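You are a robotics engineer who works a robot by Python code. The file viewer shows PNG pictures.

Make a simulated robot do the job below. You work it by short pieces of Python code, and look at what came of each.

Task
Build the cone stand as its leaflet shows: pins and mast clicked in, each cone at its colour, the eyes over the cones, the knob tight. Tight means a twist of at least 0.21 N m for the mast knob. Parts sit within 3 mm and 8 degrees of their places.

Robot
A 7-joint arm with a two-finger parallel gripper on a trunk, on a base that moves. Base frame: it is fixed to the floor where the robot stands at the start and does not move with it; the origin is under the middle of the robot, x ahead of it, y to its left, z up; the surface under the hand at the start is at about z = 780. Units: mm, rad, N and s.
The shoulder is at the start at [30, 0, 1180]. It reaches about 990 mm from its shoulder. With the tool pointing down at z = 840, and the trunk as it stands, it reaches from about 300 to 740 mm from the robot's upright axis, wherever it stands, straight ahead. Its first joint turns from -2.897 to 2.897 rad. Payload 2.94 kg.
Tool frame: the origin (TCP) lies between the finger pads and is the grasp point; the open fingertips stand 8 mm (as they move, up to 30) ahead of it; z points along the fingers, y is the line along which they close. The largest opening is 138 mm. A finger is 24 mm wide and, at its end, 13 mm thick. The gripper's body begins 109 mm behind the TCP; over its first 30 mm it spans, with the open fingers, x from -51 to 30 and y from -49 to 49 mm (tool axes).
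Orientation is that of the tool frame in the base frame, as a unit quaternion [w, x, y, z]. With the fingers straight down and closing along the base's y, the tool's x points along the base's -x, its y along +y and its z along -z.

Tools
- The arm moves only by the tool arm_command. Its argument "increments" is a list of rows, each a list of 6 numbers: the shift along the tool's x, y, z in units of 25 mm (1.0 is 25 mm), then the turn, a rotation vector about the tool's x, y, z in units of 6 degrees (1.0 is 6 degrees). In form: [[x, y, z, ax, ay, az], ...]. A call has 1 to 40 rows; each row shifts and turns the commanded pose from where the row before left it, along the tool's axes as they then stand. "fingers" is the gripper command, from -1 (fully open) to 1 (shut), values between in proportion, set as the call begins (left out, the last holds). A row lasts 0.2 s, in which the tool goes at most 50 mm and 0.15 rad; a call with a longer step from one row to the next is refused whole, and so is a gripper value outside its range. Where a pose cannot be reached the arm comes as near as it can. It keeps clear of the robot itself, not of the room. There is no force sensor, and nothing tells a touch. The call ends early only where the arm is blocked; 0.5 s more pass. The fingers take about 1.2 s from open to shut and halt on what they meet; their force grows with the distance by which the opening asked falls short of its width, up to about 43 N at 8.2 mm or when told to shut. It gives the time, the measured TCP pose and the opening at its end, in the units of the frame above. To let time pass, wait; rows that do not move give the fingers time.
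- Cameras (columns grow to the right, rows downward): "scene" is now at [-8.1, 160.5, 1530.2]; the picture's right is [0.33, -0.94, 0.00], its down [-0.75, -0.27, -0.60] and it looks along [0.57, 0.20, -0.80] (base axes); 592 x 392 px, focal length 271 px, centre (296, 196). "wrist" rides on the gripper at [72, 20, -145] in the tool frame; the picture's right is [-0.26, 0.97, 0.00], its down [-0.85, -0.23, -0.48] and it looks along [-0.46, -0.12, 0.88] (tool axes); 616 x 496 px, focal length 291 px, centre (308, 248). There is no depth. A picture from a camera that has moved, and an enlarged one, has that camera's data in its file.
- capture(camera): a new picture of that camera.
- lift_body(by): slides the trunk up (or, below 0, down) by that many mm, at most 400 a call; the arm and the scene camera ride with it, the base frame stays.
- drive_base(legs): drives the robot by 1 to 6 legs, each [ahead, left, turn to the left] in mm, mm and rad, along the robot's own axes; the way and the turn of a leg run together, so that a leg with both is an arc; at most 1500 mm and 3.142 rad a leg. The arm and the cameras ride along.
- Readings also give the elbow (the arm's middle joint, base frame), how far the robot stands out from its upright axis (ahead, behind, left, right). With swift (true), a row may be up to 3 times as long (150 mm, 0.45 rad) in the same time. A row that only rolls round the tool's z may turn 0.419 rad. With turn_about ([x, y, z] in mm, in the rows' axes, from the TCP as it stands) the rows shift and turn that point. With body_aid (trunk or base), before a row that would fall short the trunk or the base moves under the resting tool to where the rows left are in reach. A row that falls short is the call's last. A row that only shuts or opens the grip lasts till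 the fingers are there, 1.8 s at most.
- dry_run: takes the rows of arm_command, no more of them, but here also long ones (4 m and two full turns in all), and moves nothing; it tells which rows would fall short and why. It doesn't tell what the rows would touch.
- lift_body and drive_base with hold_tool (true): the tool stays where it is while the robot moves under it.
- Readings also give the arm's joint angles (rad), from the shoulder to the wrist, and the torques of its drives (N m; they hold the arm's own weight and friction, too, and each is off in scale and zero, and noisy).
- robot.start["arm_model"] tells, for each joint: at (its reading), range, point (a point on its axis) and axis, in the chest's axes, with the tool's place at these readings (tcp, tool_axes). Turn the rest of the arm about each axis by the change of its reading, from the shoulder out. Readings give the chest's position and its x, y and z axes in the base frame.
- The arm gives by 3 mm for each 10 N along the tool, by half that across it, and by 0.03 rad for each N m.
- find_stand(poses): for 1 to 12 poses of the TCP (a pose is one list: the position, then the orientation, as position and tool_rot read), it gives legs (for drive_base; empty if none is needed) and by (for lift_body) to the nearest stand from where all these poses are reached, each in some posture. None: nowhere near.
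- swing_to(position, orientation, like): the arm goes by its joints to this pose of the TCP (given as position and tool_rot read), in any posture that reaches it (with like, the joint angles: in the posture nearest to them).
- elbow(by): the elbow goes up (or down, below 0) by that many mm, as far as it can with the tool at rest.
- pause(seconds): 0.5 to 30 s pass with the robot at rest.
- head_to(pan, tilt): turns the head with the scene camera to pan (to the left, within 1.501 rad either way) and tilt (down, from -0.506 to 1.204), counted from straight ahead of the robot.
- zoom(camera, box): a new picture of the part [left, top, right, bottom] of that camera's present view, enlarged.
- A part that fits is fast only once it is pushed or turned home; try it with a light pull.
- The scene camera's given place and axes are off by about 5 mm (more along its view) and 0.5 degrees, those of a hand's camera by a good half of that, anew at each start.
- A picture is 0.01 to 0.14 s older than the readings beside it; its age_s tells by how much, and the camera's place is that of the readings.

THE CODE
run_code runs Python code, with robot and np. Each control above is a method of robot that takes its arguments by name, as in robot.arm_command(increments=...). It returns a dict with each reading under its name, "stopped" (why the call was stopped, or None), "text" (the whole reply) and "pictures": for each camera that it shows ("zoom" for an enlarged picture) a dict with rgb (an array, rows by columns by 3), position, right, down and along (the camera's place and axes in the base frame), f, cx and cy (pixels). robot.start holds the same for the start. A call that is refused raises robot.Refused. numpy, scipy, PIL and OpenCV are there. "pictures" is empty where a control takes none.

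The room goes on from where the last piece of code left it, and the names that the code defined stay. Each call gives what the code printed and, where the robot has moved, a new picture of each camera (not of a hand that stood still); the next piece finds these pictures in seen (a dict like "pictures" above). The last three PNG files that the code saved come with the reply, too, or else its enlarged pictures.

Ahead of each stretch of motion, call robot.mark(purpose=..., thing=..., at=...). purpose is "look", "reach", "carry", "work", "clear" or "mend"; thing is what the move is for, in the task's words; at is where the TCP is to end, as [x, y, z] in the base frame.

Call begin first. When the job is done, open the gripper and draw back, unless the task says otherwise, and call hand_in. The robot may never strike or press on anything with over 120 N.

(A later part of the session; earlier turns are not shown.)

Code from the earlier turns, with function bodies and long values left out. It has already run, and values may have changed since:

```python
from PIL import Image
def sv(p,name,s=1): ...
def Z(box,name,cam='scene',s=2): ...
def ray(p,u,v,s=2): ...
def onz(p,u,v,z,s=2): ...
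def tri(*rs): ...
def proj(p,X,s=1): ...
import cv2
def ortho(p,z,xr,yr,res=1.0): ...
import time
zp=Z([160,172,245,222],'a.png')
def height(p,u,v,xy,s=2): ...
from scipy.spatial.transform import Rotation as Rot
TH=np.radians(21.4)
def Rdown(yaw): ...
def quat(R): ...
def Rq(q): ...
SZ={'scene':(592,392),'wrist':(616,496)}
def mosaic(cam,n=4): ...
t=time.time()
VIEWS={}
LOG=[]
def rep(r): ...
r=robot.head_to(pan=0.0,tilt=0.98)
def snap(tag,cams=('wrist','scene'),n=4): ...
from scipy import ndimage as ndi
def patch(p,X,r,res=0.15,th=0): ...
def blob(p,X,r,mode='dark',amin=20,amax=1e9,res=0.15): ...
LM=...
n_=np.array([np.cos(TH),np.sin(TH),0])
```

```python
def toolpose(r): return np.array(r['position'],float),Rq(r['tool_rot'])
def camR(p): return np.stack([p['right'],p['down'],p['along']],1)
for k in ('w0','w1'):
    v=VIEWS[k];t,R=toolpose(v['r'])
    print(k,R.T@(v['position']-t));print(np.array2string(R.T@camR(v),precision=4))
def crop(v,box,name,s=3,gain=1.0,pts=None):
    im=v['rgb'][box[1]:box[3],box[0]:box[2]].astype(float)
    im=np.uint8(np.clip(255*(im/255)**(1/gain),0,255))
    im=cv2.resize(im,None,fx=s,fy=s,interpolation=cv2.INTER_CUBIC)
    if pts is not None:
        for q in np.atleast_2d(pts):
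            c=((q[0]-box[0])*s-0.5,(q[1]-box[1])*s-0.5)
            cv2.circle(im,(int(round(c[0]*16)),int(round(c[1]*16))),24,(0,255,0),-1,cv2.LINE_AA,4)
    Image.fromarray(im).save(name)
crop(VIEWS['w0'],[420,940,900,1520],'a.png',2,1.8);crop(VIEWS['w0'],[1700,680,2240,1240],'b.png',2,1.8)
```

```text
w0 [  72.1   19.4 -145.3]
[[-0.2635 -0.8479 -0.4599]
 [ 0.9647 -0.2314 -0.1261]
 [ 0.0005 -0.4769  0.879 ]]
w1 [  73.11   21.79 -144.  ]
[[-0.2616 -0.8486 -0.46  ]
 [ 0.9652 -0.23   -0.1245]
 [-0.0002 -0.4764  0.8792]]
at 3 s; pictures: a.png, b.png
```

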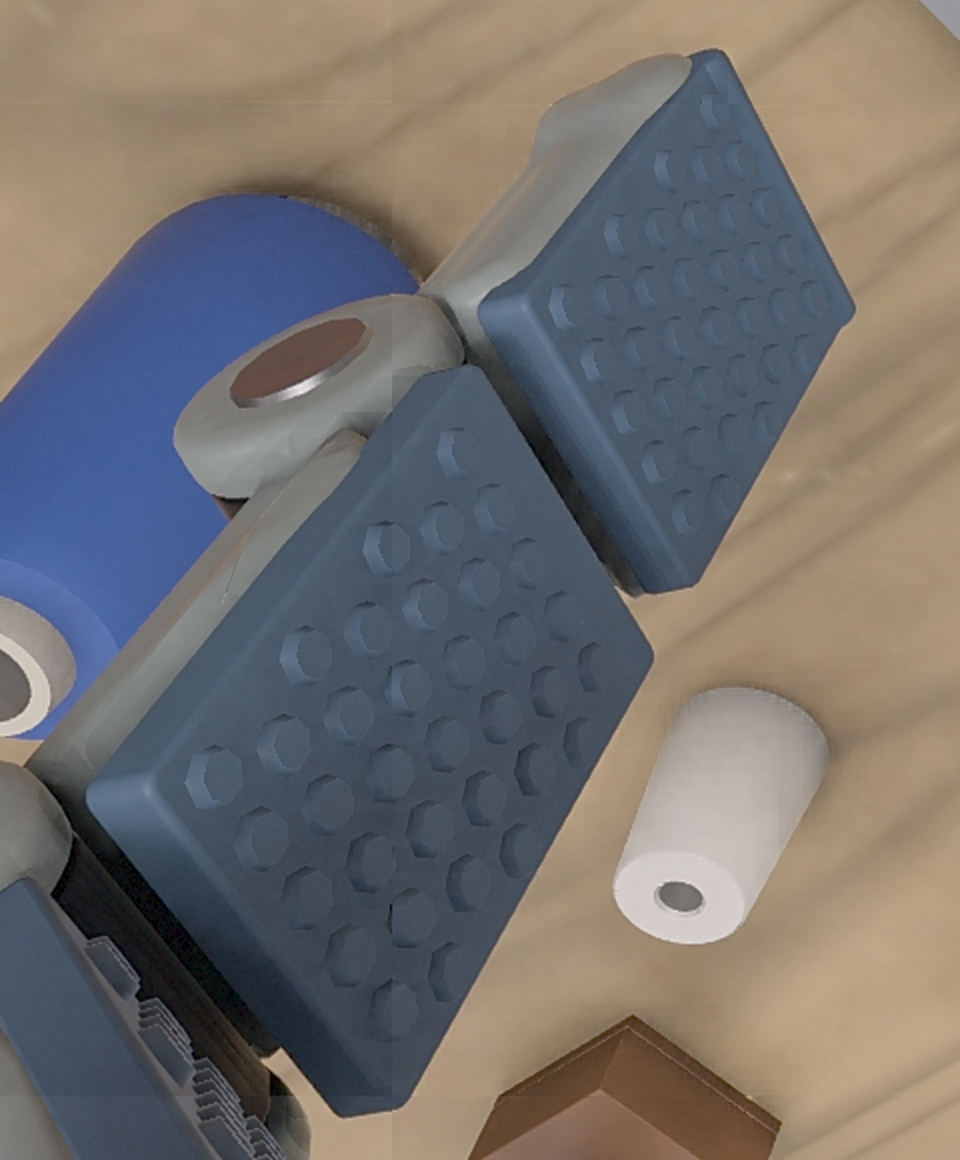

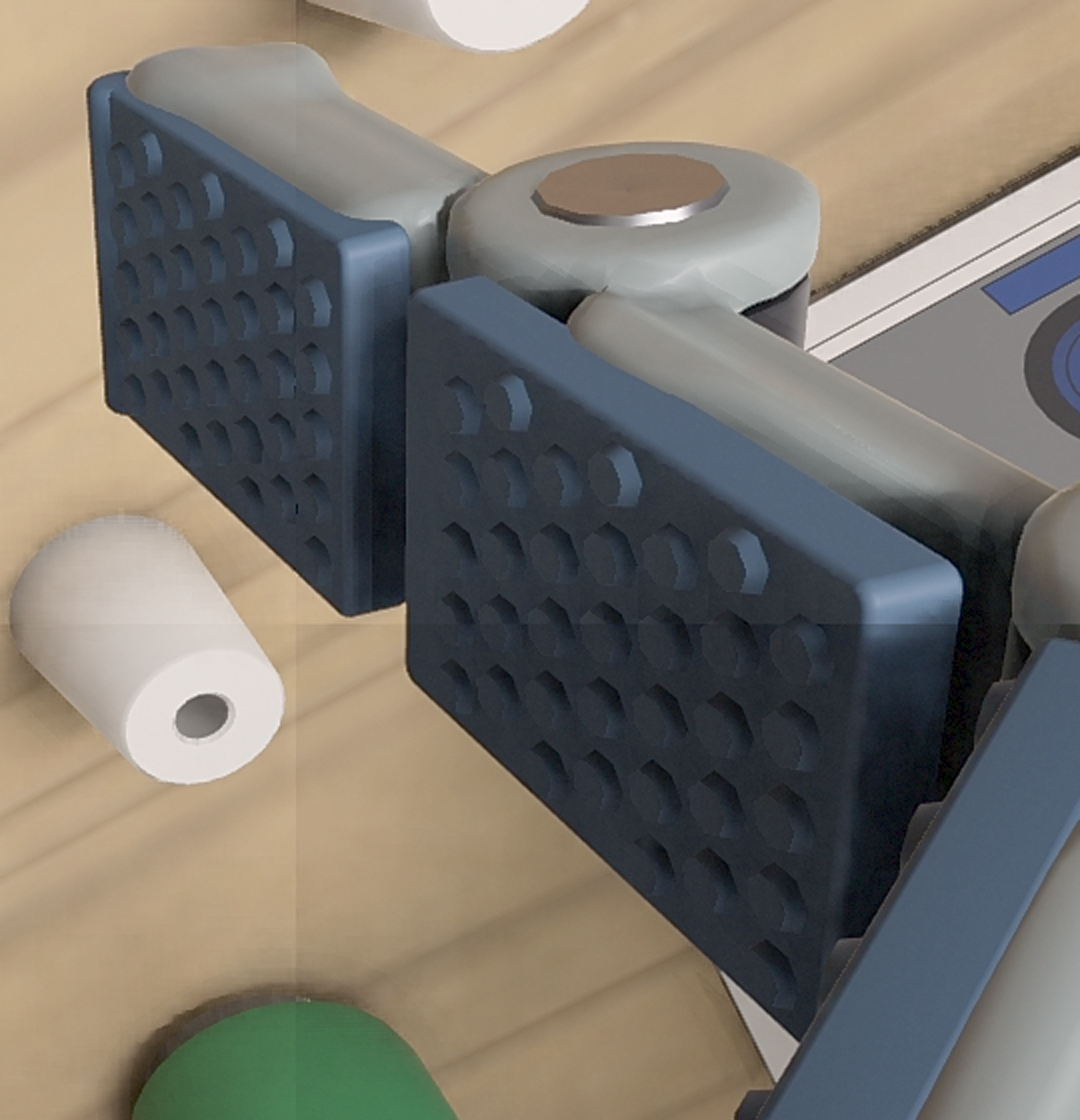

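```python
from scipy.optimize import least_squares
OBS={} # (view,landmark)->pixel
def addobs(k,names=None,verbose=True,cal=False):
    v=VIEWS[k]; vv=calv(k) if cal else v
    for nm,(X,r_,md,a0,a1) in LM.items():
        if names is not None and nm not in names: continue
        X=EST.get(nm,X) if cal else X
        o=blob(vv,X,r_,md,a0,a1)
        if o is not None and (not cal or np.linalg.norm(o[0]-X)<4):
            OBS[(k,nm)]=proj(vv,o[0])
            if verbose: print(k,nm,o[0]-X,round(o[1]))
for k in VIEWS: addobs(k,verbose=False)
L_=lambda u,v:np.array([420+u/2,940+v/2]);R_=lambda u,v:np.array([1700+u/2,680+v/2])
# finger points: (pixel, sign x, sign y, key)
FP=[(L_(724,48),1,-1,'tip'),(L_(858,311),-1,-1,'tip'),(R_(86,82),1,1,'tip'),(R_(106,410),-1,1,'tip'),
(L_(528,298),1,-1,'r1'),(L_(697,587),-1,-1,'r1'),(R_(340,248),1,1,'r1'),(R_(342,615),-1,1,'r1'),
(L_(478,364),1,-1,'d2'),(L_(656,657),-1,-1,'d2'),(R_(409,295),1,1,'d2'),(R_(406,677),-1,1,'d2'),
(L_(153,783),1,-1,'r2'),(L_(405,1107),-1,-1,'r2'),(R_(862,595),1,1,'r2'),(L_(298,362),1,-1,'cap'),(R_(630,188),1,1,'cap')]
CN=np.array([72.,20,-145]);RN=Rq(VIEWS['w0']['r']['tool_rot']).T@camR(VIEWS['w0'])
def wcam_tool(x,p):
    R=RN@Rot.from_rotvec(x[3:6]).as_matrix()
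    return dict(position=CN+RN@x[:3],right=R[:,0],down=R[:,1],along=R[:,2],f=p['f'],cx=p['cx'],cy=p['cy'])
keys=['tip','r1','d2','r2','cap']
f0=np.array([[11,69,8],[11,69,-20],[11,69,-24],[11,69,-55],[13,78,-22.]])
def fres(x):
    c=wcam_tool(x,VIEWS['w0']);F=x[6:].reshape(5,3);res=[]
    for px,sx,sy,k in FP: res+=list((proj(c,F[keys.index(k)]*[sx,sy,1])-px)/1.5)
    res+=list(x[:3]/3)+list(x[3:6]/0.005)+[(F[0,1]-69)/0.5,(F[0,2]-8)/1.0]
    return np.array(res)
s=least_squares(fres,np.r_[np.zeros(6),f0.ravel()]);print(s.x[:3],s.x[3:6]*1000,s.x[6:].reshape(5,3),s.fun)
print('cam in tool',wcam_tool(s.x,VIEWS['w0'])['position'],np.sqrt(np.diag(np.linalg.inv(s.jac.T@s.jac)))[:6]*[1,1,1,1e3,1e3,1e3])
```

```text
[-4.06  2.23  2.29] [-1.4   0.42 -2.98] [[ 12.06  69.14   7.89]
 [ 11.68  70.36 -24.41]
 [ 11.64  70.46 -31.44]
 [ 11.58  71.17 -64.59]
 [ 13.48  82.41 -29.22]] [-0.19 -0.08  0.3   0.57 -0.08  0.17 -0.12 -0.56  0.09  0.05  0.12 -0.81  0.03 -0.01  0.41  0.65 -0.25  0.37  0.2   0.24 -0.24 -0.2  -0.02 -0.33  0.02 -0.2
 -0.16  0.09 -0.05  0.1  -0.01 -0.04  0.01  0.03 -1.35  0.74  0.76 -0.28  0.08 -0.6   0.28 -0.11]
cam in tool [  70.13   15.28 -144.05] [0.38 0.77 1.35 3.63 2.25 0.76]
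at 3 s; pictures: none, as the robot has not moved
```

```python
from scipy.sparse import lil_matrix
PLATE=['h1','h2','h3','h4','sq','l1','l2','l3','l4']
CAL={'w':s.x[:6].copy(),'s':np.zeros(6),'F':s.x[6:].copy()};DV={};EST={k:np.array(v[0],float) for k,v in LM.items()}
def apply(p,x,dv=None):
    R=camR(p);U,_,Vt=np.linalg.svd(R);R=U@Vt
    pos=p['position']+R@x[:3];R2=R@Rot.from_rotvec(x[3:6]).as_matrix()
    if dv is not None:
        pos=pos+dv[:3];R2=Rot.from_rotvec(dv[3:]).as_matrix()@R2
    q=dict(p);q.update(position=pos,right=R2[:,0],down=R2[:,1],along=R2[:,2]);return q
def calv(k): return apply(VIEWS[k],CAL[k[0]],DV.get(k))
SIG={'w':np.array([.6,.6,.6,.0015,.0015,.0015]),'s':np.array([.2,.2,.2,.0003,.0003,.0003])}
def BA(verbose=True):
    vs=sorted({k for k,_ in OBS});ls=sorted({l for _,l in OBS})
    x0=np.r_[CAL['w'],CAL['s'],CAL['F'],np.concatenate([DV.get(k,np.zeros(6)) for k in vs]),np.concatenate([EST[l] for l in ls])]
    byv={k:[l for kk,l in OBS if kk==k] for k in vs};nv=len(vs)
    def un(x): return x[27:27+6*nv].reshape(nv,6),dict(zip(ls,x[27+6*nv:].reshape(-1,3)))
    def f(x):
        D,E=un(x);res=[fres(np.r_[x[:6],x[12:27]]),x[6:9]/[4,4,7],x[9:12]/0.008]
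        for i,k in enumerate(vs):
            c=apply(VIEWS[k],x[:6] if k[0]=='w' else x[6:12],D[i])
            res.append(D[i]/SIG[k[0]])
            res.append(((proj(c,np.array([E[l] for l in byv[k]]))-np.array([OBS[(k,l)] for l in byv[k]]))/0.4).ravel())
        zs=np.array([E[l][2] for l in PLATE]);res.append((zs-zs.mean())/0.1)
        res.append([(np.linalg.norm(E['h1']-E['h4'])-240)/0.3])
        res.append(np.concatenate([(E[l]-np.array(LM[l][0]))/30 for l in ls]))
        return np.concatenate(res)
    s=least_squares(f,x0,x_scale='jac',loss='soft_l1',f_scale=2.5)
    D,E=un(s.x);CAL['w']=s.x[:6];CAL['s']=s.x[6:12];CAL['F']=s.x[12:27];EST.update(E);DV.update(dict(zip(vs,D)))
    if verbose:
        sd=np.sqrt(np.diag(np.linalg.inv(s.jac.T@s.jac)));m=np.array([1,1,1,1e3,1e3,1e3])
        print('cost',round(s.cost,1),'n',len(s.fun)-len(s.x));print('w',CAL['w']*m,'sd',sd[:6]*m);print('s',CAL['s']*m,'sd',sd[6:12]*m)
        for k in vs[-12:]: print(k,DV[k]*m)
        sl=dict(zip(ls,sd[27+6*nv:].reshape(-1,3)))
        for l in ls: print(l,EST[l],sl[l])
BA()
```

```text
cost 6.1 n 119
w [-3.87  1.54  2.31 -5.25 -0.52 -2.46] sd [0.29 0.62 1.31 2.53 1.69 0.67]
s [-0.2  -1.6  -3.24  1.34 -2.4  -0.  ] sd [2.26 2.2  1.52 2.82 2.78 1.52]
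s0 [-0.01 -0.01  0.01  0.    0.01 -0.01]
s1 [ 0.01  0.01 -0.01  0.   -0.01  0.01]
w0 [ 0.01  0.13 -0.42  0.41  0.19  0.34]
w1 [-0.03 -0.13  0.39 -0.53 -0.91 -0.44]
adA [431.54 426.1  821.74] [0.9  0.7  1.58]
adB [552.92 376.43 822.52] [1.02 0.75 1.69]
adC [615.44 -51.92 822.77] [19.34  6.65 22.01]
adD [130.87 685.01 819.48] [ 2.56  8.52 12.04]
h1 [329.69 336.74 797.86] [0.87 0.6  1.49]
h2 [359.1  262.36 797.87] [0.88 0.59 1.49]
h3 [388.49 187.96 797.87] [0.9  0.63 1.49]
h4 [417.91 113.54 797.88] [0.94 0.69 1.49]
l1 [291.62 321.65 797.9 ] [0.87 0.58 1.49]
l2 [321.04 247.24 797.9 ] [0.87 0.58 1.49]
l3 [350.47 172.76 797.89] [0.89 0.62 1.49]
l4 [379.93  98.25 797.89] [0.92 0.7  1.49]
sq [427.72 246.46 797.87] [0.93 0.63 1.49]
at 3 s; pictures: none, as the robot has not moved
```

```python
zpc=apply(zp,CAL['s']);w1c=calv('w1');s1c=calv('s1')
PINS=[]
for bs,tp in [((293,506),(139,244)),((504,499),(371,238)),((715,493),(602,231)),((926,487),(833,224))]:
    b=onz(zpc,*bs,800.8);t=height(zpc,*tp,b);print(b,t);PINS.append(b)
PINS=np.array(PINS)[::-1]
def circ(c,r,n=16): 
    a=np.linspace(0,2*np.pi,n,endpoint=False);return np.array(c)+r*np.stack([np.cos(a),np.sin(a),0*a],1)
pts=np.concatenate([np.r_[circ(p,7),circ(p+[0,0,96],4,8),[p+[0,0,98]]] for p in PINS])
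crop(w1c,[1560,860,1940,1130],'a.png',3,1.3,proj(w1c,pts))
crop(s1c,[700,650,1020,800],'b.png',4,1.3,proj(s1c,pts))
print(tri(ray(zpc,833,224),ray(w1c,854*2,545*2,1)),tri(ray(zpc,926,487),ray(w1c,806*2,467*2,1)))
```

```text
[351.41 694.15 800.8 ] (array([351.42, 694.14, 899.19]), np.float64(0.010182015712584293))
[369.95 647.97 800.8 ] (array([369.95, 647.97, 898.74]), np.float64(0.004166621247828504))
[388.28 601.53 800.8 ] (array([388.3 , 601.51, 898.98]), np.float64(0.029075778424337763))
[406.65 554.99 800.8 ] (array([406.68, 554.96, 899.22]), np.float64(0.042718000722953266))
(array([396.69, 545.42, 914.52]), [0.04, 0.04]) (array([403.75, 552.85, 805.35]), [0.44, 0.44])
at 3 s; pictures: a.png, b.png
```

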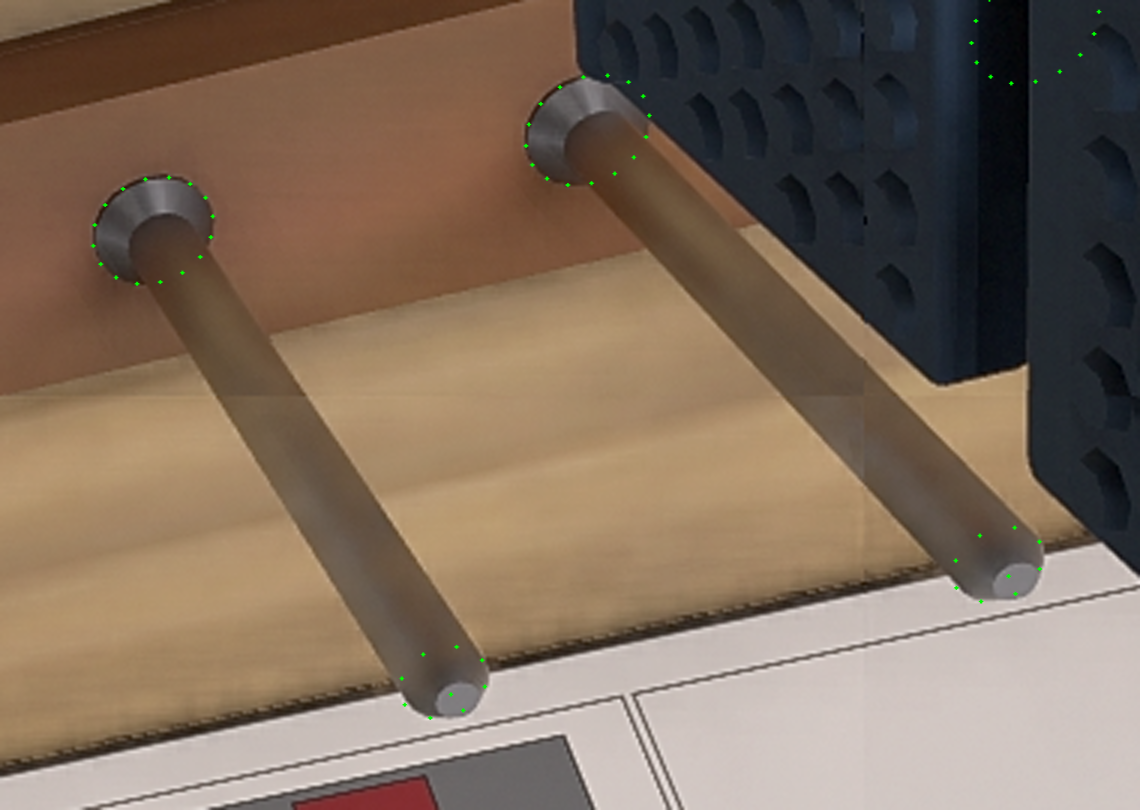

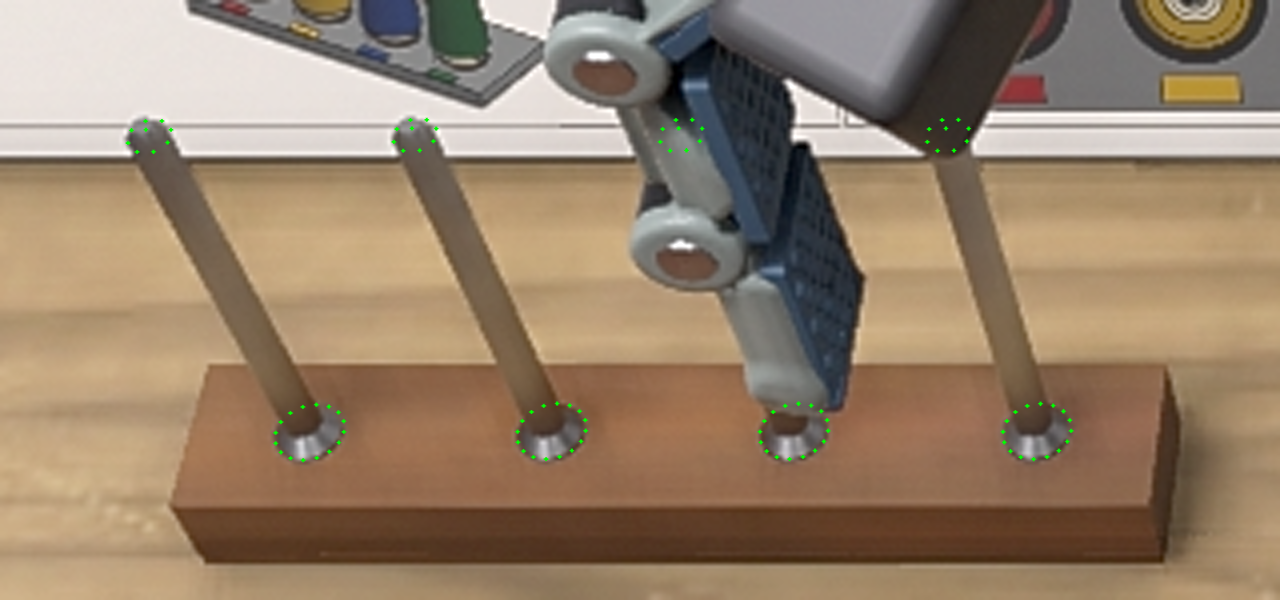

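```python
from scipy.spatial.transform import Slerp
TH=float(np.arctan2(EST['h4'][0]-EST['h1'][0],EST['h1'][1]-EST['h4'][1]));print(np.degrees(TH))
n_=np.array([np.cos(TH),np.sin(TH),0]);b_=np.array([-np.sin(TH),np.cos(TH),0])
CMD=[np.array([315.0,412.6,1027.5]),Rdown(0.3777)]
def fw(w): return float(np.clip(1-w/69.0,-1,1))
def plan(wps,R1=None,vmax=42,acc=16,blend=40,rs=(0.0,1.0),vend=None,start=None):
    p0,R0=start or CMD
    P=[p0]+[np.array(w,float) for w in wps]
    pts=[P[0]]
    for i in range(1,len(P)-1):
        a,b,c=P[i-1],P[i],P[i+1];la,lc=np.linalg.norm(b-a),np.linalg.norm(c-b)
        bl=blend[i-1] if np.ndim(blend) else blend
        da=min(bl,la*(0.5 if i>1 else 0.95));dc=min(bl,lc*(0.5 if i<len(P)-2 else 0.95))
        s0=b+(a-b)/la*da;s1=b+(c-b)/lc*dc
        for t in np.linspace(0,1,16): pts.append((1-t)**2*s0+2*t*(1-t)*b+t*t*s1)
    pts.append(P[-1]);pts=np.array(pts)
    sl=np.r_[0,np.cumsum(np.linalg.norm(np.diff(pts,axis=0),axis=1))];Ltot=sl[-1]
    R1=R0 if R1 is None else R1
    rv=np.array(R1) if np.ndim(R1)==1 else Rot.from_matrix(R0.T@R1).as_rotvec()
    for N in range(1,200):
        k=np.arange(N);v=np.minimum(vmax,np.minimum(acc*(k+0.6),(vend or acc)*(N-k-0.4)))
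        if v.sum()<Ltot: continue
        u=np.cumsum(v)/v.sum()
        w=np.clip((u-rs[0])/(rs[1]-rs[0]),0,1)
        if np.max(np.diff(np.r_[0,w]))*np.linalg.norm(rv)<=0.145: break
    poses=[(np.array([np.interp(x*Ltot,sl,pts[:,j]) for j in range(3)]),R0@Rot.from_rotvec(rv*ww).as_matrix()) for x,ww in zip(u,w)]
    return poses
def torows(poses,start=None):
    p,R=start or CMD;rows=[]
    for q,Q in poses:
        rows.append([float(x) for x in np.r_[R.T@(q-p)/25,Rot.from_matrix(R.T@Q).as_rotvec()/np.radians(6)]]);p,R=q,Q
    return rows
def state(r):
    LOG.append({k:v for k,v in r.items() if k!='pictures'});LOG[-1]['cmd']=(CMD[0].copy(),CMD[1].copy())
    t,R=toolpose(r)
    print('t',r['clock'],'pos',t,'err',t-CMD[0],'rot err mrad',Rot.from_matrix(R@CMD[1].T).as_rotvec()*1000,'grip',r['grip_width'],'stop',r['stopped'])
    print('   q',r['joint angles'],'tau',r['joint torques'],'chest',r['chest position'])
    if r['stopped'] or 'short' in r['text']: print(r['text'])
def run(poses,w=None,**kw):
    rows=torows(poses);assert len(rows)<=40,len(rows)
    if w is not None: kw['fingers']=fw(w)
    r=robot.arm_command(increments=rows,**kw)
    CMD[0],CMD[1]=poses[-1][0].copy(),poses[-1][1].copy();state(r);return r
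def go(wps,R1=None,w=None,**kw): return run(plan(wps,R1,**kw),w)
def grip(w): return run([(CMD[0],CMD[1])],w)
def dry(poses):
    r=robot.dry_run(increments=torows(poses));print(len(poses),r['text'])
def mark(p,t,at): robot.mark(purpose=p,thing=t,at=[float(x) for x in at])
R0=Rdown(TH)
tgt=np.r_[PINS[0][:2],945]
ps=plan([tgt+[0,0,35],tgt],R0);dry(ps)
mark('reach','pin',np.r_[PINS[0][:2],897]);r=run(ps,26)
```

```text
21.56786803288849
8 every row is in reach
t 4.8 pos [404.6 555.5 946. ] err [-2.05  0.51  1.  ] rot err mrad [1.59 2.34 1.88] grip 26.1 stop None
   q [-0.562, 0.796, 0.049, 1.442, -0.042, 0.904, 0.62] tau [0.21, -22.35, 0.24, -6.57, -0.1, -0.17, 0.07] chest [52.3, 68.0, 1179.5]
at 5 s; pictures: scene, wrist
```

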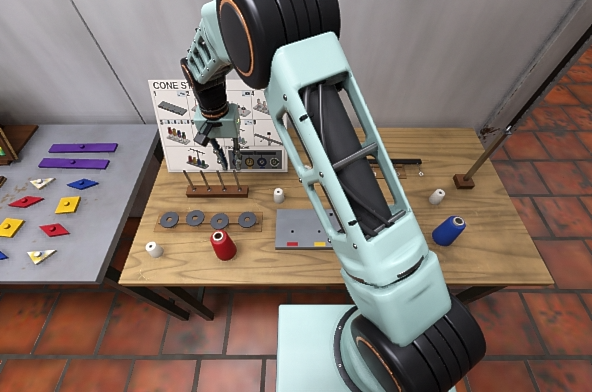

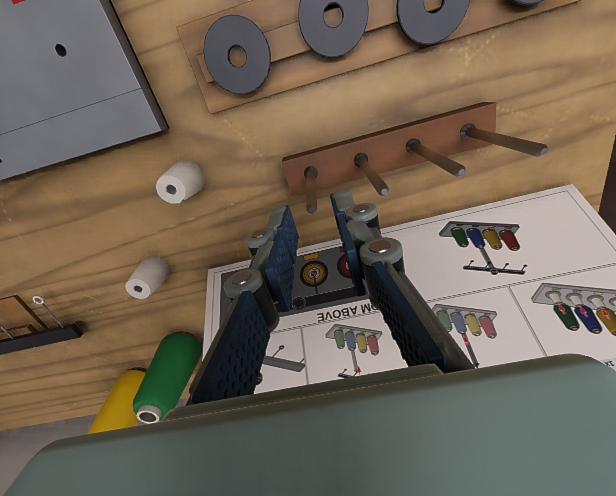

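```python
snap('2',('wrist',))
addobs('w2',['h1','adA','adB'],cal=True)
v=calv('w2');t,R=toolpose(LOG[-1]);print('cam in tool',R.T@(VIEWS['w2']['position']-t),Rot.from_matrix((R@RN).T@camR(VIEWS['w2'])).as_rotvec()*1000)
pts=np.concatenate([np.r_[circ(p,7),[p+[0,0,98.5]]] for p in PINS])
crop(v,[1040,620,1600,1060],'a.png',2,1.5,proj(v,pts))
crop(v,[1400,460,2240,800],'b.png',1.5,1.3,proj(v,pts))
zz=Z([185,100,270,200],'c.png')
```

```text
w2 h1 [-0.38 -0.25  0.  ] 60
w2 adA [-0.47 -0.8   0.  ] 69
w2 adB [-0.41 -0.21 -0.  ] 66
cam in tool [  71.52   19.96 -143.74] [ 0.85  0.64 -1.63]
at 5 s; pictures: a.png, b.png, c.png
```

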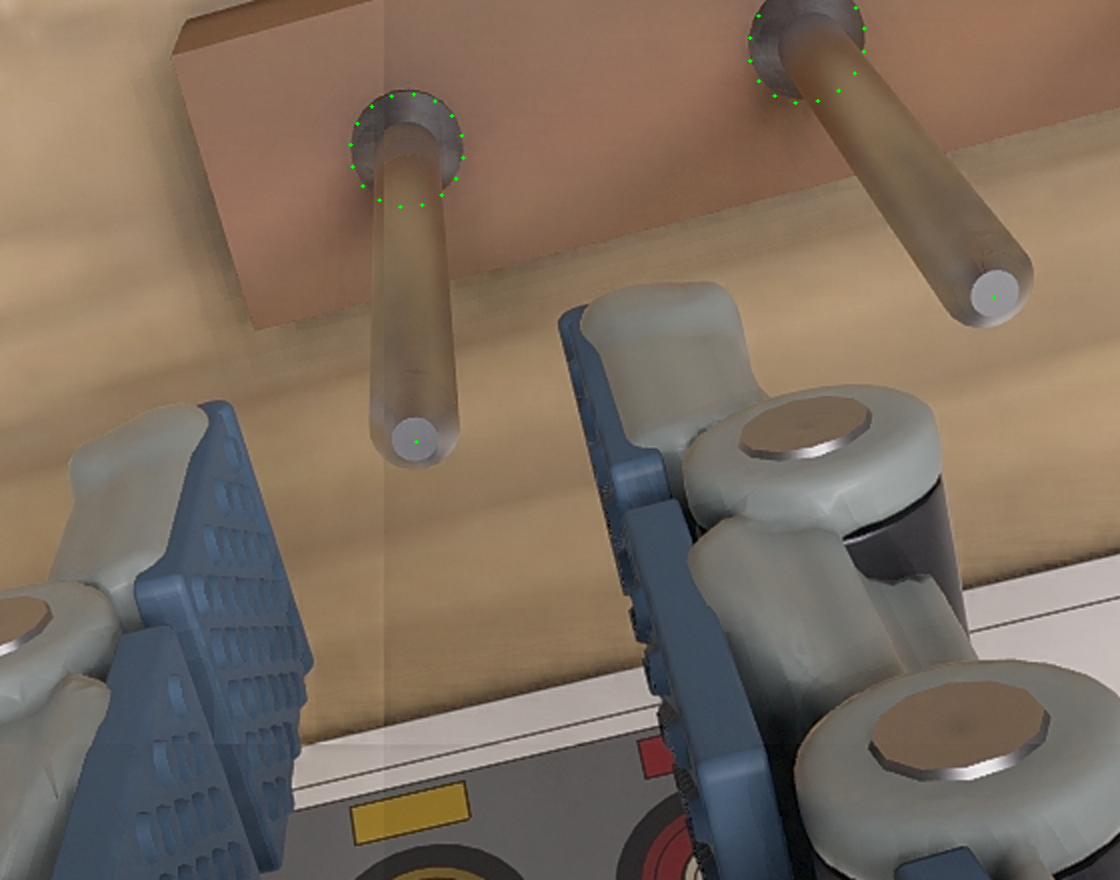

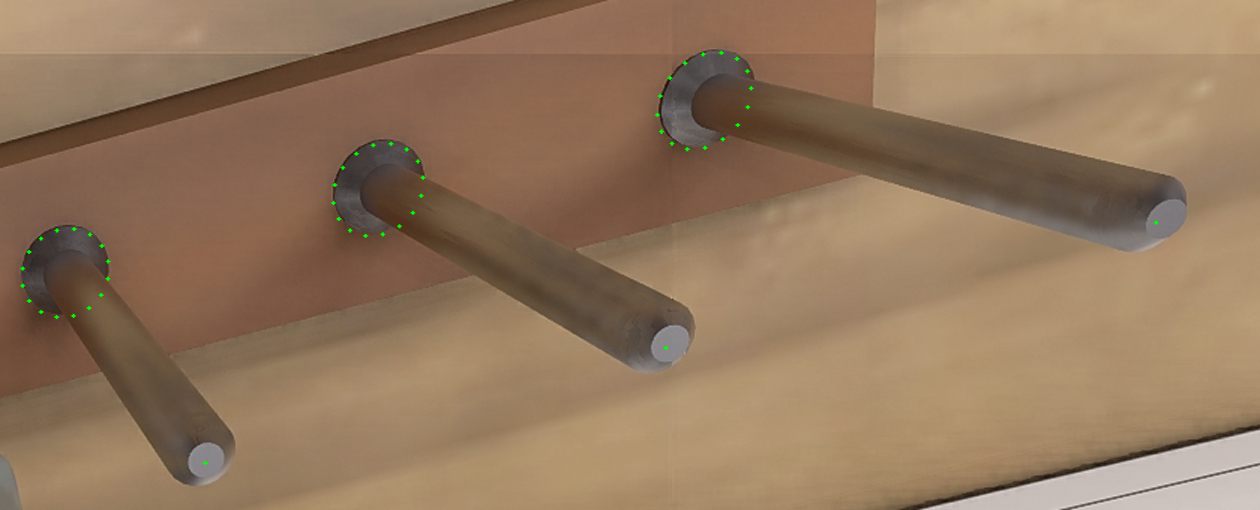

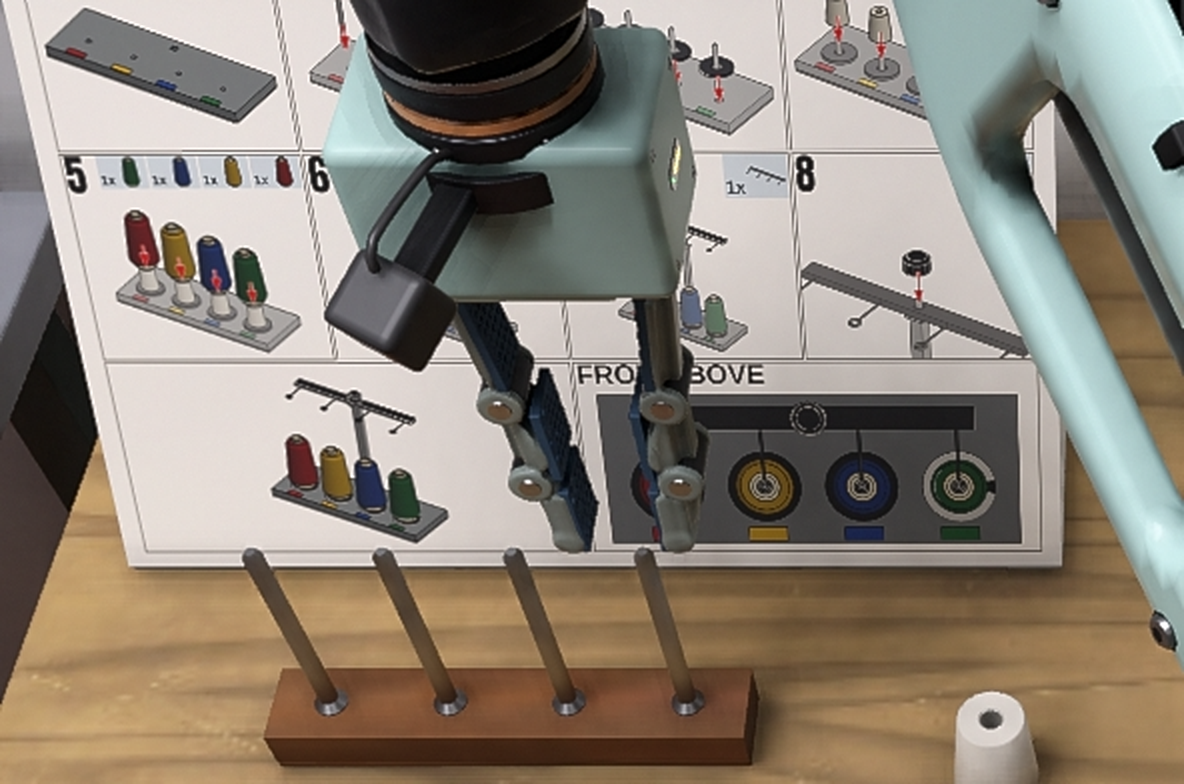

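```python
for i in range(4):
    LM['p%d'%i]=(PINS[i]+[0,0,98.5],3.6,'bright',8,18);EST['p%d'%i]=PINS[i]+[0,0,98.5]
def bluish(p,X,r=3.4,res=0.08):
    X=np.array(X,float)
    for it in range(3):
        im,Pw=patch(p,X,r,res);f=ndi.gaussian_filter(im.astype(float),(1,1,0))
        c=f[f.shape[0]//2-4:f.shape[0]//2+5,f.shape[1]//2-4:f.shape[1]//2+5].reshape(-1,3).mean(0)
        m=np.linalg.norm(f-c,axis=-1)<18;lab,n=ndi.label(m);mk=lab==lab[f.shape[0]//2,f.shape[1]//2]
        X=Pw[mk].mean(0)
    return X,mk.sum()*res*res
for k,idx in (('w2',range(4)),('w1',range(2))):
    v=calv(k)
    for i in idx:
        X,a=bluish(v,EST['p%d'%i]);print(k,i,X-EST['p%d'%i],a);OBS[(k,'p%d'%i)]=proj(v,X)
for i,tp in enumerate([(833,224),(602,231),(371,238),(139,244)]):
    OBS[('s0','p%d'%i)]=proj(VIEWS['s0'],onz(zp,*tp,899))
BA()
def truetool(k):
    v=calv(k);c=wcam_tool(CAL['w'],v);R=camR(v)@camR(c).T
    return v['position']-R@c['position'],R
def cmp(k):
    t,R=truetool(k);c=VIEWS[k]['r'].get('cmd');tr,Rr=toolpose(VIEWS[k]['r'])
    print(k,'true',t,'true-read',t-tr,Rot.from_matrix(R@Rr.T).as_rotvec()*1000,'' if c is None else ('true-cmd',t-c[0],Rot.from_matrix(R@c[1].T).as_rotvec()*1000))
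    return t,R
for k in('w0','w1','w2'): t,R=cmp(k)
print('pin top in tool',R.T@(EST['p0']-t))
c=wcam_tool(CAL['w'],VIEWS['w2'])
def onx(c,px,x):
    o,d=ray(c,*px,1);return o+d*(x-o[0])/d[0]
print('tips',onx(c,(1040+230/2,620+401/2),12.06),onx(c,(1040+559/2,620+318/2),12.06),onx(c,(1040+314/2,620+664/2),-12.06))
```

```text
w2 0 [-0.21  0.17  0.  ] 14.272
w2 1 [-0.18  0.1   0.  ] 12.7744
w2 2 [-0.46  0.35  0.  ] 12.0128
w2 3 [0.31 0.16 0.  ] 17.28
w1 0 [0.17 0.66 0.  ] 11.6416
w1 1 [0.26 0.45 0.  ] 11.9616
cost 9.6 n 145
w [-3.8   1.56  2.38 -5.02 -0.89 -2.52] sd [0.25 0.58 1.3  2.26 1.46 0.64]
s [ 0.75 -2.12 -3.67  0.66 -3.52  0.27] sd [1.92 2.08 1.44 2.63 2.32 1.12]
s0 [-0.01 -0.01  0.03  0.01 -0.01 -0.01]
s1 [ 0.01  0.01 -0.03 -0.01  0.01  0.01]
w0 [-0.1   0.09 -0.26  0.41  0.31  0.69]
w1 [-0.13 -0.22  0.26 -0.67 -0.97 -0.43]
w2 [ 0.2   0.13 -0.04 -0.15 -0.09 -0.18]
adA [430.98 425.7  822.48] [0.74 0.49 1.46]
adB [552.55 376.3  822.67] [0.83 0.55 1.56]
adC [615.31 -51.92 822.66] [19.31  6.61 22.04]
adD [130.11 683.63 821.99] [ 2.42  8.44 11.81]
h1 [329.47 336.63 798.04] [0.75 0.47 1.45]
h2 [358.88 262.26 798.05] [0.77 0.48 1.45]
h3 [388.28 187.89 798.05] [0.81 0.53 1.45]
h4 [417.7  113.48 798.05] [0.84 0.58 1.44]
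l1 [291.42 321.54 798.09] [0.75 0.47 1.45]
l2 [320.85 247.14 798.08] [0.76 0.49 1.45]
l3 [350.28 172.68 798.07] [0.79 0.54 1.45]
l4 [379.73  98.2  798.07] [0.83 0.61 1.45]
p0 [406.58 555.23 899.39] [0.71 0.5  1.48]
p1 [388.38 601.74 899.09] [0.72 0.58 1.53]
p2 [369.83 648.6  898.78] [0.74 0.86 1.78]
p3 [352.13 695.52 897.72] [0.74 0.99 1.7 ]
sq [427.46 246.38 798.06] [0.82 0.51 1.45]
w0 true [ 369.46  224.5  1027.51] true-read [-0.24 -0.4   0.01] [0.41 0.31 0.69] 
w1 true [ 313.23  413.76 1026.77] true-read [-1.77  1.16 -0.73] [-0.05 -0.4   1.65] 
w2 true [405.14 555.82 944.64] true-read [ 0.54  0.32 -1.36] [-0.45  0.73  1.56] ('true-cmd', array([-1.51,  0.83, -0.36]), array([1.13, 3.07, 3.44]))
pin top in tool [-1.23 -1.18 45.25]
tips [ 12.06 -13.12  28.6 ] [12.06 13.22 28.14] [-12.06 -13.23  29.21]
at 5 s; pictures: none, as the robot has not moved
```

```python
def rebase(k):
    t,R=truetool(k);CMD[0],CMD[1]=t.copy(),R.copy()
rebase('w2')
tgt=np.r_[EST['p0'][:2],897]
go([tgt+[0,0,22],tgt],R0,vmax=25,acc=12)
r=grip(0)
```

```text
t 6.1 pos [406.5 555.1 898. ] err [-0.08 -0.13  1.  ] rot err mrad [ 2.71 -3.55 -4.38] grip 26.1 stop None
   q [-0.565, 0.873, 0.04, 1.454, -0.044, 0.812, 0.628] tau [0.81, -21.73, 0.76, -6.29, 0.05, 0.04, -0.02] chest [52.3, 68.0, 1179.5]
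t 6.8 pos [405.2 555.1 898. ] err [-1.38 -0.13  1.  ] rot err mrad [ 0.37 -1.96 -4.38] grip 8.3 stop None
   q [-0.565, 0.871, 0.04, 1.457, -0.044, 0.81, 0.628] tau [0.45, -22.23, 0.59, -6.67, -0.06, -0.06, 0.02] chest [52.4, 68.0, 1179.5]
at 7 s; pictures: scene, wrist
```

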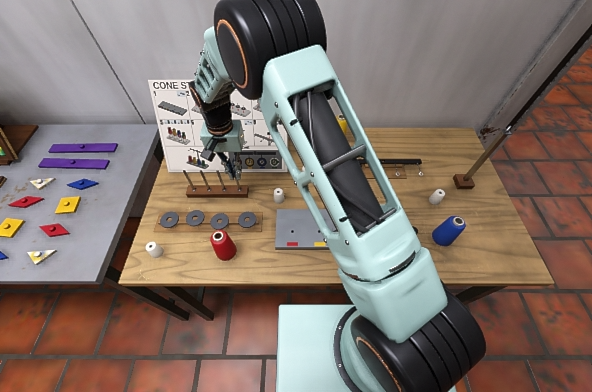

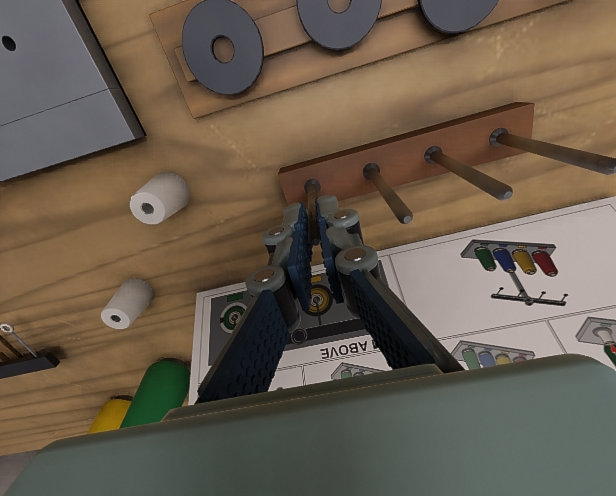

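```python
snap('3',('wrist',))
addobs('w3',['h1','adA','adB'],cal=True)
v=calv('w3')
for i in (1,2):
    X,a=bluish(v,EST['p%d'%i]);print(i,X-EST['p%d'%i],a);OBS[('w3','p%d'%i)]=proj(v,X)
BA(False);t,R=cmp('w3');print(DV['w3']);v=calv('w3')
print('pin in tool',R.T@(EST['p0']-t),R.T@(EST['p0']-[0,0,98.5]-t))
pts=np.r_[circ(EST['p0']-[0,0,98.5],7),[EST['p0']]]
crop(v,[1100,680,1400,1060],'a.png',3,1.5,proj(v,pts))
zz=Z([200,140,260,200],'c.png')
```

```text
w3 h1 [-0.19 -0.25  0.  ] 58
w3 adA [-0.1  -0.24 -0.  ] 67
w3 adB [-0.2 -0.  -0. ] 65
1 [-0.09 -0.01  0.  ] 12.2432
2 [ 0.38 -0.11  0.  ] 14.841600000000001
w3 true [404.94 554.46 897.16] true-read [-0.26 -0.64 -0.84] [4.16 0.06 2.58] ('true-cmd', array([-1.64, -0.77,  0.16]), array([ 4.54, -1.9 , -1.81]))
[-0.16 -0.22  0.09  0.   -0.    0.  ]
pin in tool [-2.02  0.13 -1.91] [-1.69 -0.22 96.6 ]
at 7 s; pictures: a.png, c.png
```

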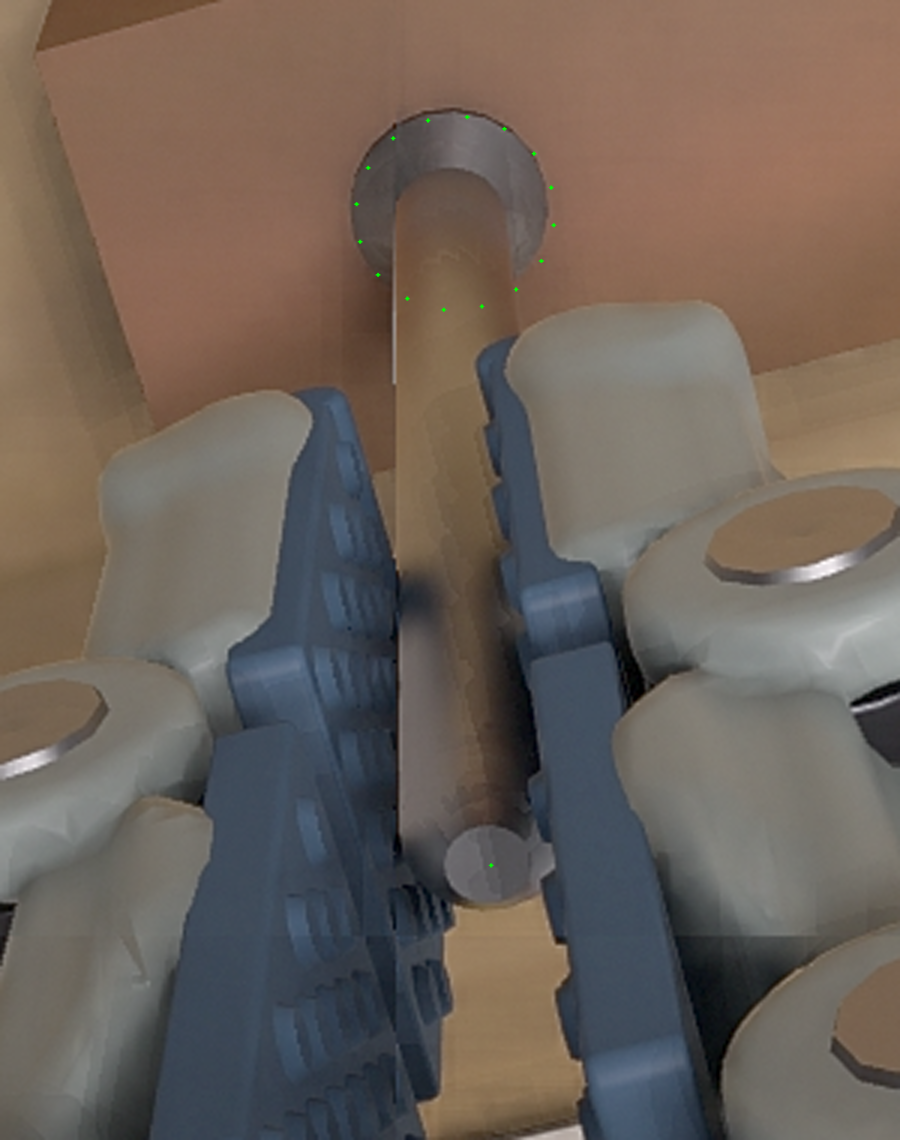

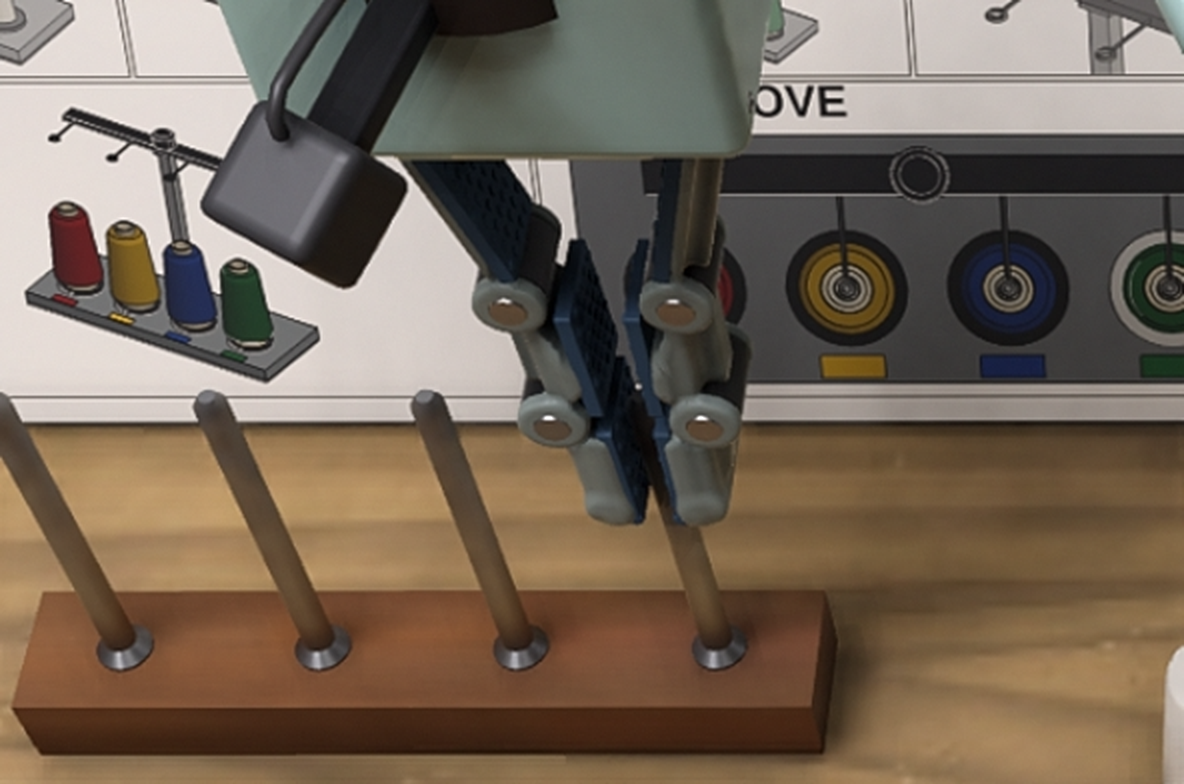

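```python
def tcp_for(world,ptool,R): return np.array(world,float)-R@np.array(ptool,float)
tgt=tcp_for(EST['h4']+[0,0,28],[-1.7,-0.2,96.6],R0)
ps=plan([CMD[0]+[0,0,65],np.r_[tgt[:2],962],tgt],R0,blend=[32,30]);dry(ps)
mark('carry','pin',tgt-[0,0,28]);r=run(ps)
```

```text
15 every row is in reach
t 10.2 pos [413.6 113.6 922.1] err [-2.41  0.6  -0.59] rot err mrad [-1.22 -4.3  -4.38] grip 8.3 stop None
   q [0.237, 0.377, -0.045, 2.354, 0.037, 0.407, -0.307] tau [0.68, -12.7, -0.02, -3.8, -0.08, -0.1, -0.03] chest [52.4, 68.0, 1179.5]
at 10 s; pictures: scene, wrist
```

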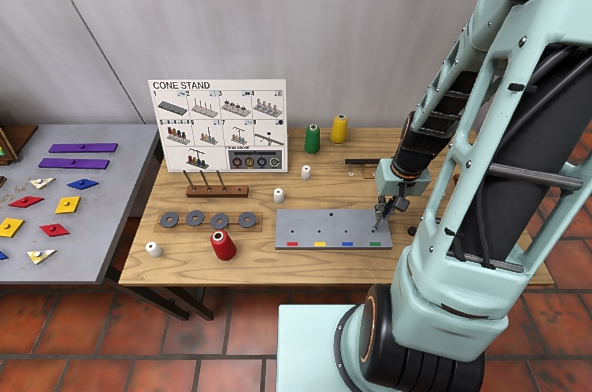

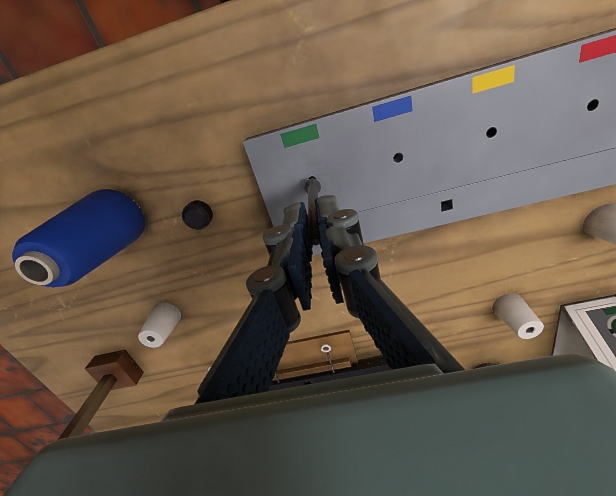

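```python
SIG['w']=np.array([.3,.3,.3,.0004,.0004,.0004])
snap('4',('wrist',))
addobs('w4',['h1','h2','h3','sq','l2','l3','l4','adB','adC'],cal=True)
BA();t,R=cmp('w4');v=calv('w4')
pc=t+R@[-1.7,-0.2,96.6];print('collar',pc,'hole',EST['h4'])
pts=np.r_[circ(pc,7),circ(EST['h4'],4.4)]
crop(v,[1160,660,1340,840],'a.png',6,1.5,proj(v,pts))
def zoomat(cam,X,half,name,pts=None,gain=1.3,s=2):
    p=apply(robot.capture(camera=cam)['pictures'][cam],CAL[cam[0]]);c=proj(p,X);W,H=SZ[cam]
    hw=half*W/H;box=[int(round(c[0]-hw)),int(round(c[1]-half)),int(round(c[0]+hw)),int(round(c[1]+half))]
    box=[max(0,box[0]),max(0,box[1]),min(W,box[2]),min(H,box[3])]
    z=apply(robot.zoom(camera=cam,box=box)['pictures']['zoom'],CAL[cam[0]])
    crop(z,[0,0,W,H],name,s,gain,None if pts is None else proj(z,pts));return z
zs=zoomat('scene',EST['h4']+[0,0,20],16,'b.png',pts)
```

```text
w4 h2 [ 0.4  -3.42 -0.  ] 59
w4 h3 [ 0.32 -2.67 -0.  ] 59
w4 sq [-0.09 -3.07 -0.  ] 114
w4 l2 [ 0.65 -3.16 -0.  ] 371
w4 l3 [ 0.58 -2.44 -0.  ] 388
w4 l4 [ 0.53 -1.82  0.  ] 387
w4 adC [-0.44 -0.54 -0.  ] 65
cost 46.3 n 169
w [-4.07  1.43  3.   -6.16  0.85 -2.53] sd [0.14 0.51 1.28 1.33 0.83 0.5 ]
s [ 2.87 -0.5  -3.99  2.31 -5.41 -0.  ] sd [1.65 1.93 1.32 2.29 1.93 0.74]
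s0 [-0.   -0.02  0.04  0.01 -0.04 -0.01]
s1 [ 0.    0.01 -0.04 -0.    0.04  0.01]
w0 [-0.13 -0.35 -0.72 -0.17  0.17  0.43]
w1 [-0.05 -0.85  0.24 -0.61 -0.16 -0.09]
w2 [ 0.33  0.18 -0.06 -0.1   0.19 -0.29]
w3 [ 0.02  0.15 -0.25  0.28 -0.35  0.54]
w4 [-0.14  0.88  0.94  0.66  0.1  -0.5 ]
adA [431.82 425.67 820.98] [0.54 0.23 1.36]
adB [553.84 376.31 821.05] [0.61 0.27 1.39]
adC [617.59 -52.66 820.62] [2.05 1.14 2.31]
adD [129.84 683.82 820.74] [ 2.32  8.48 11.81]
h1 [330.14 336.3  796.22] [0.52 0.24 1.36]
h2 [359.69 261.73 796.14] [0.54 0.26 1.36]
h3 [389.24 187.27 796.17] [0.55 0.3  1.36]
h4 [418.72 112.84 796.21] [0.58 0.35 1.36]
l1 [292.03 321.15 796.24] [0.52 0.24 1.36]
l2 [321.54 246.59 796.22] [0.53 0.26 1.36]
l3 [351.14 172.06 796.22] [0.54 0.3  1.36]
l4 [380.76  97.51 796.22] [0.56 0.36 1.36]
p0 [407.24 555.46 898.25] [0.56 0.25 1.39]
p1 [388.92 602.18 897.86] [0.56 0.34 1.43]
p2 [370.57 649.28 897.42] [0.55 0.56 1.5 ]
p3 [352.58 696.41 896.42] [0.54 0.78 1.57]
sq [428.45 245.96 796.21] [0.57 0.28 1.36]
w4 true [414.5  112.47 921.69] true-read [ 0.9  -1.13 -0.41] [-0.64  2.09  2.95] ('true-cmd', array([-1.52, -0.53, -1.  ]), array([-1.86, -2.21, -1.43]))
collar [416.37 112.73 825.09] hole [418.72 112.84 796.21]
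at 10 s; pictures: a.png, b.png
```

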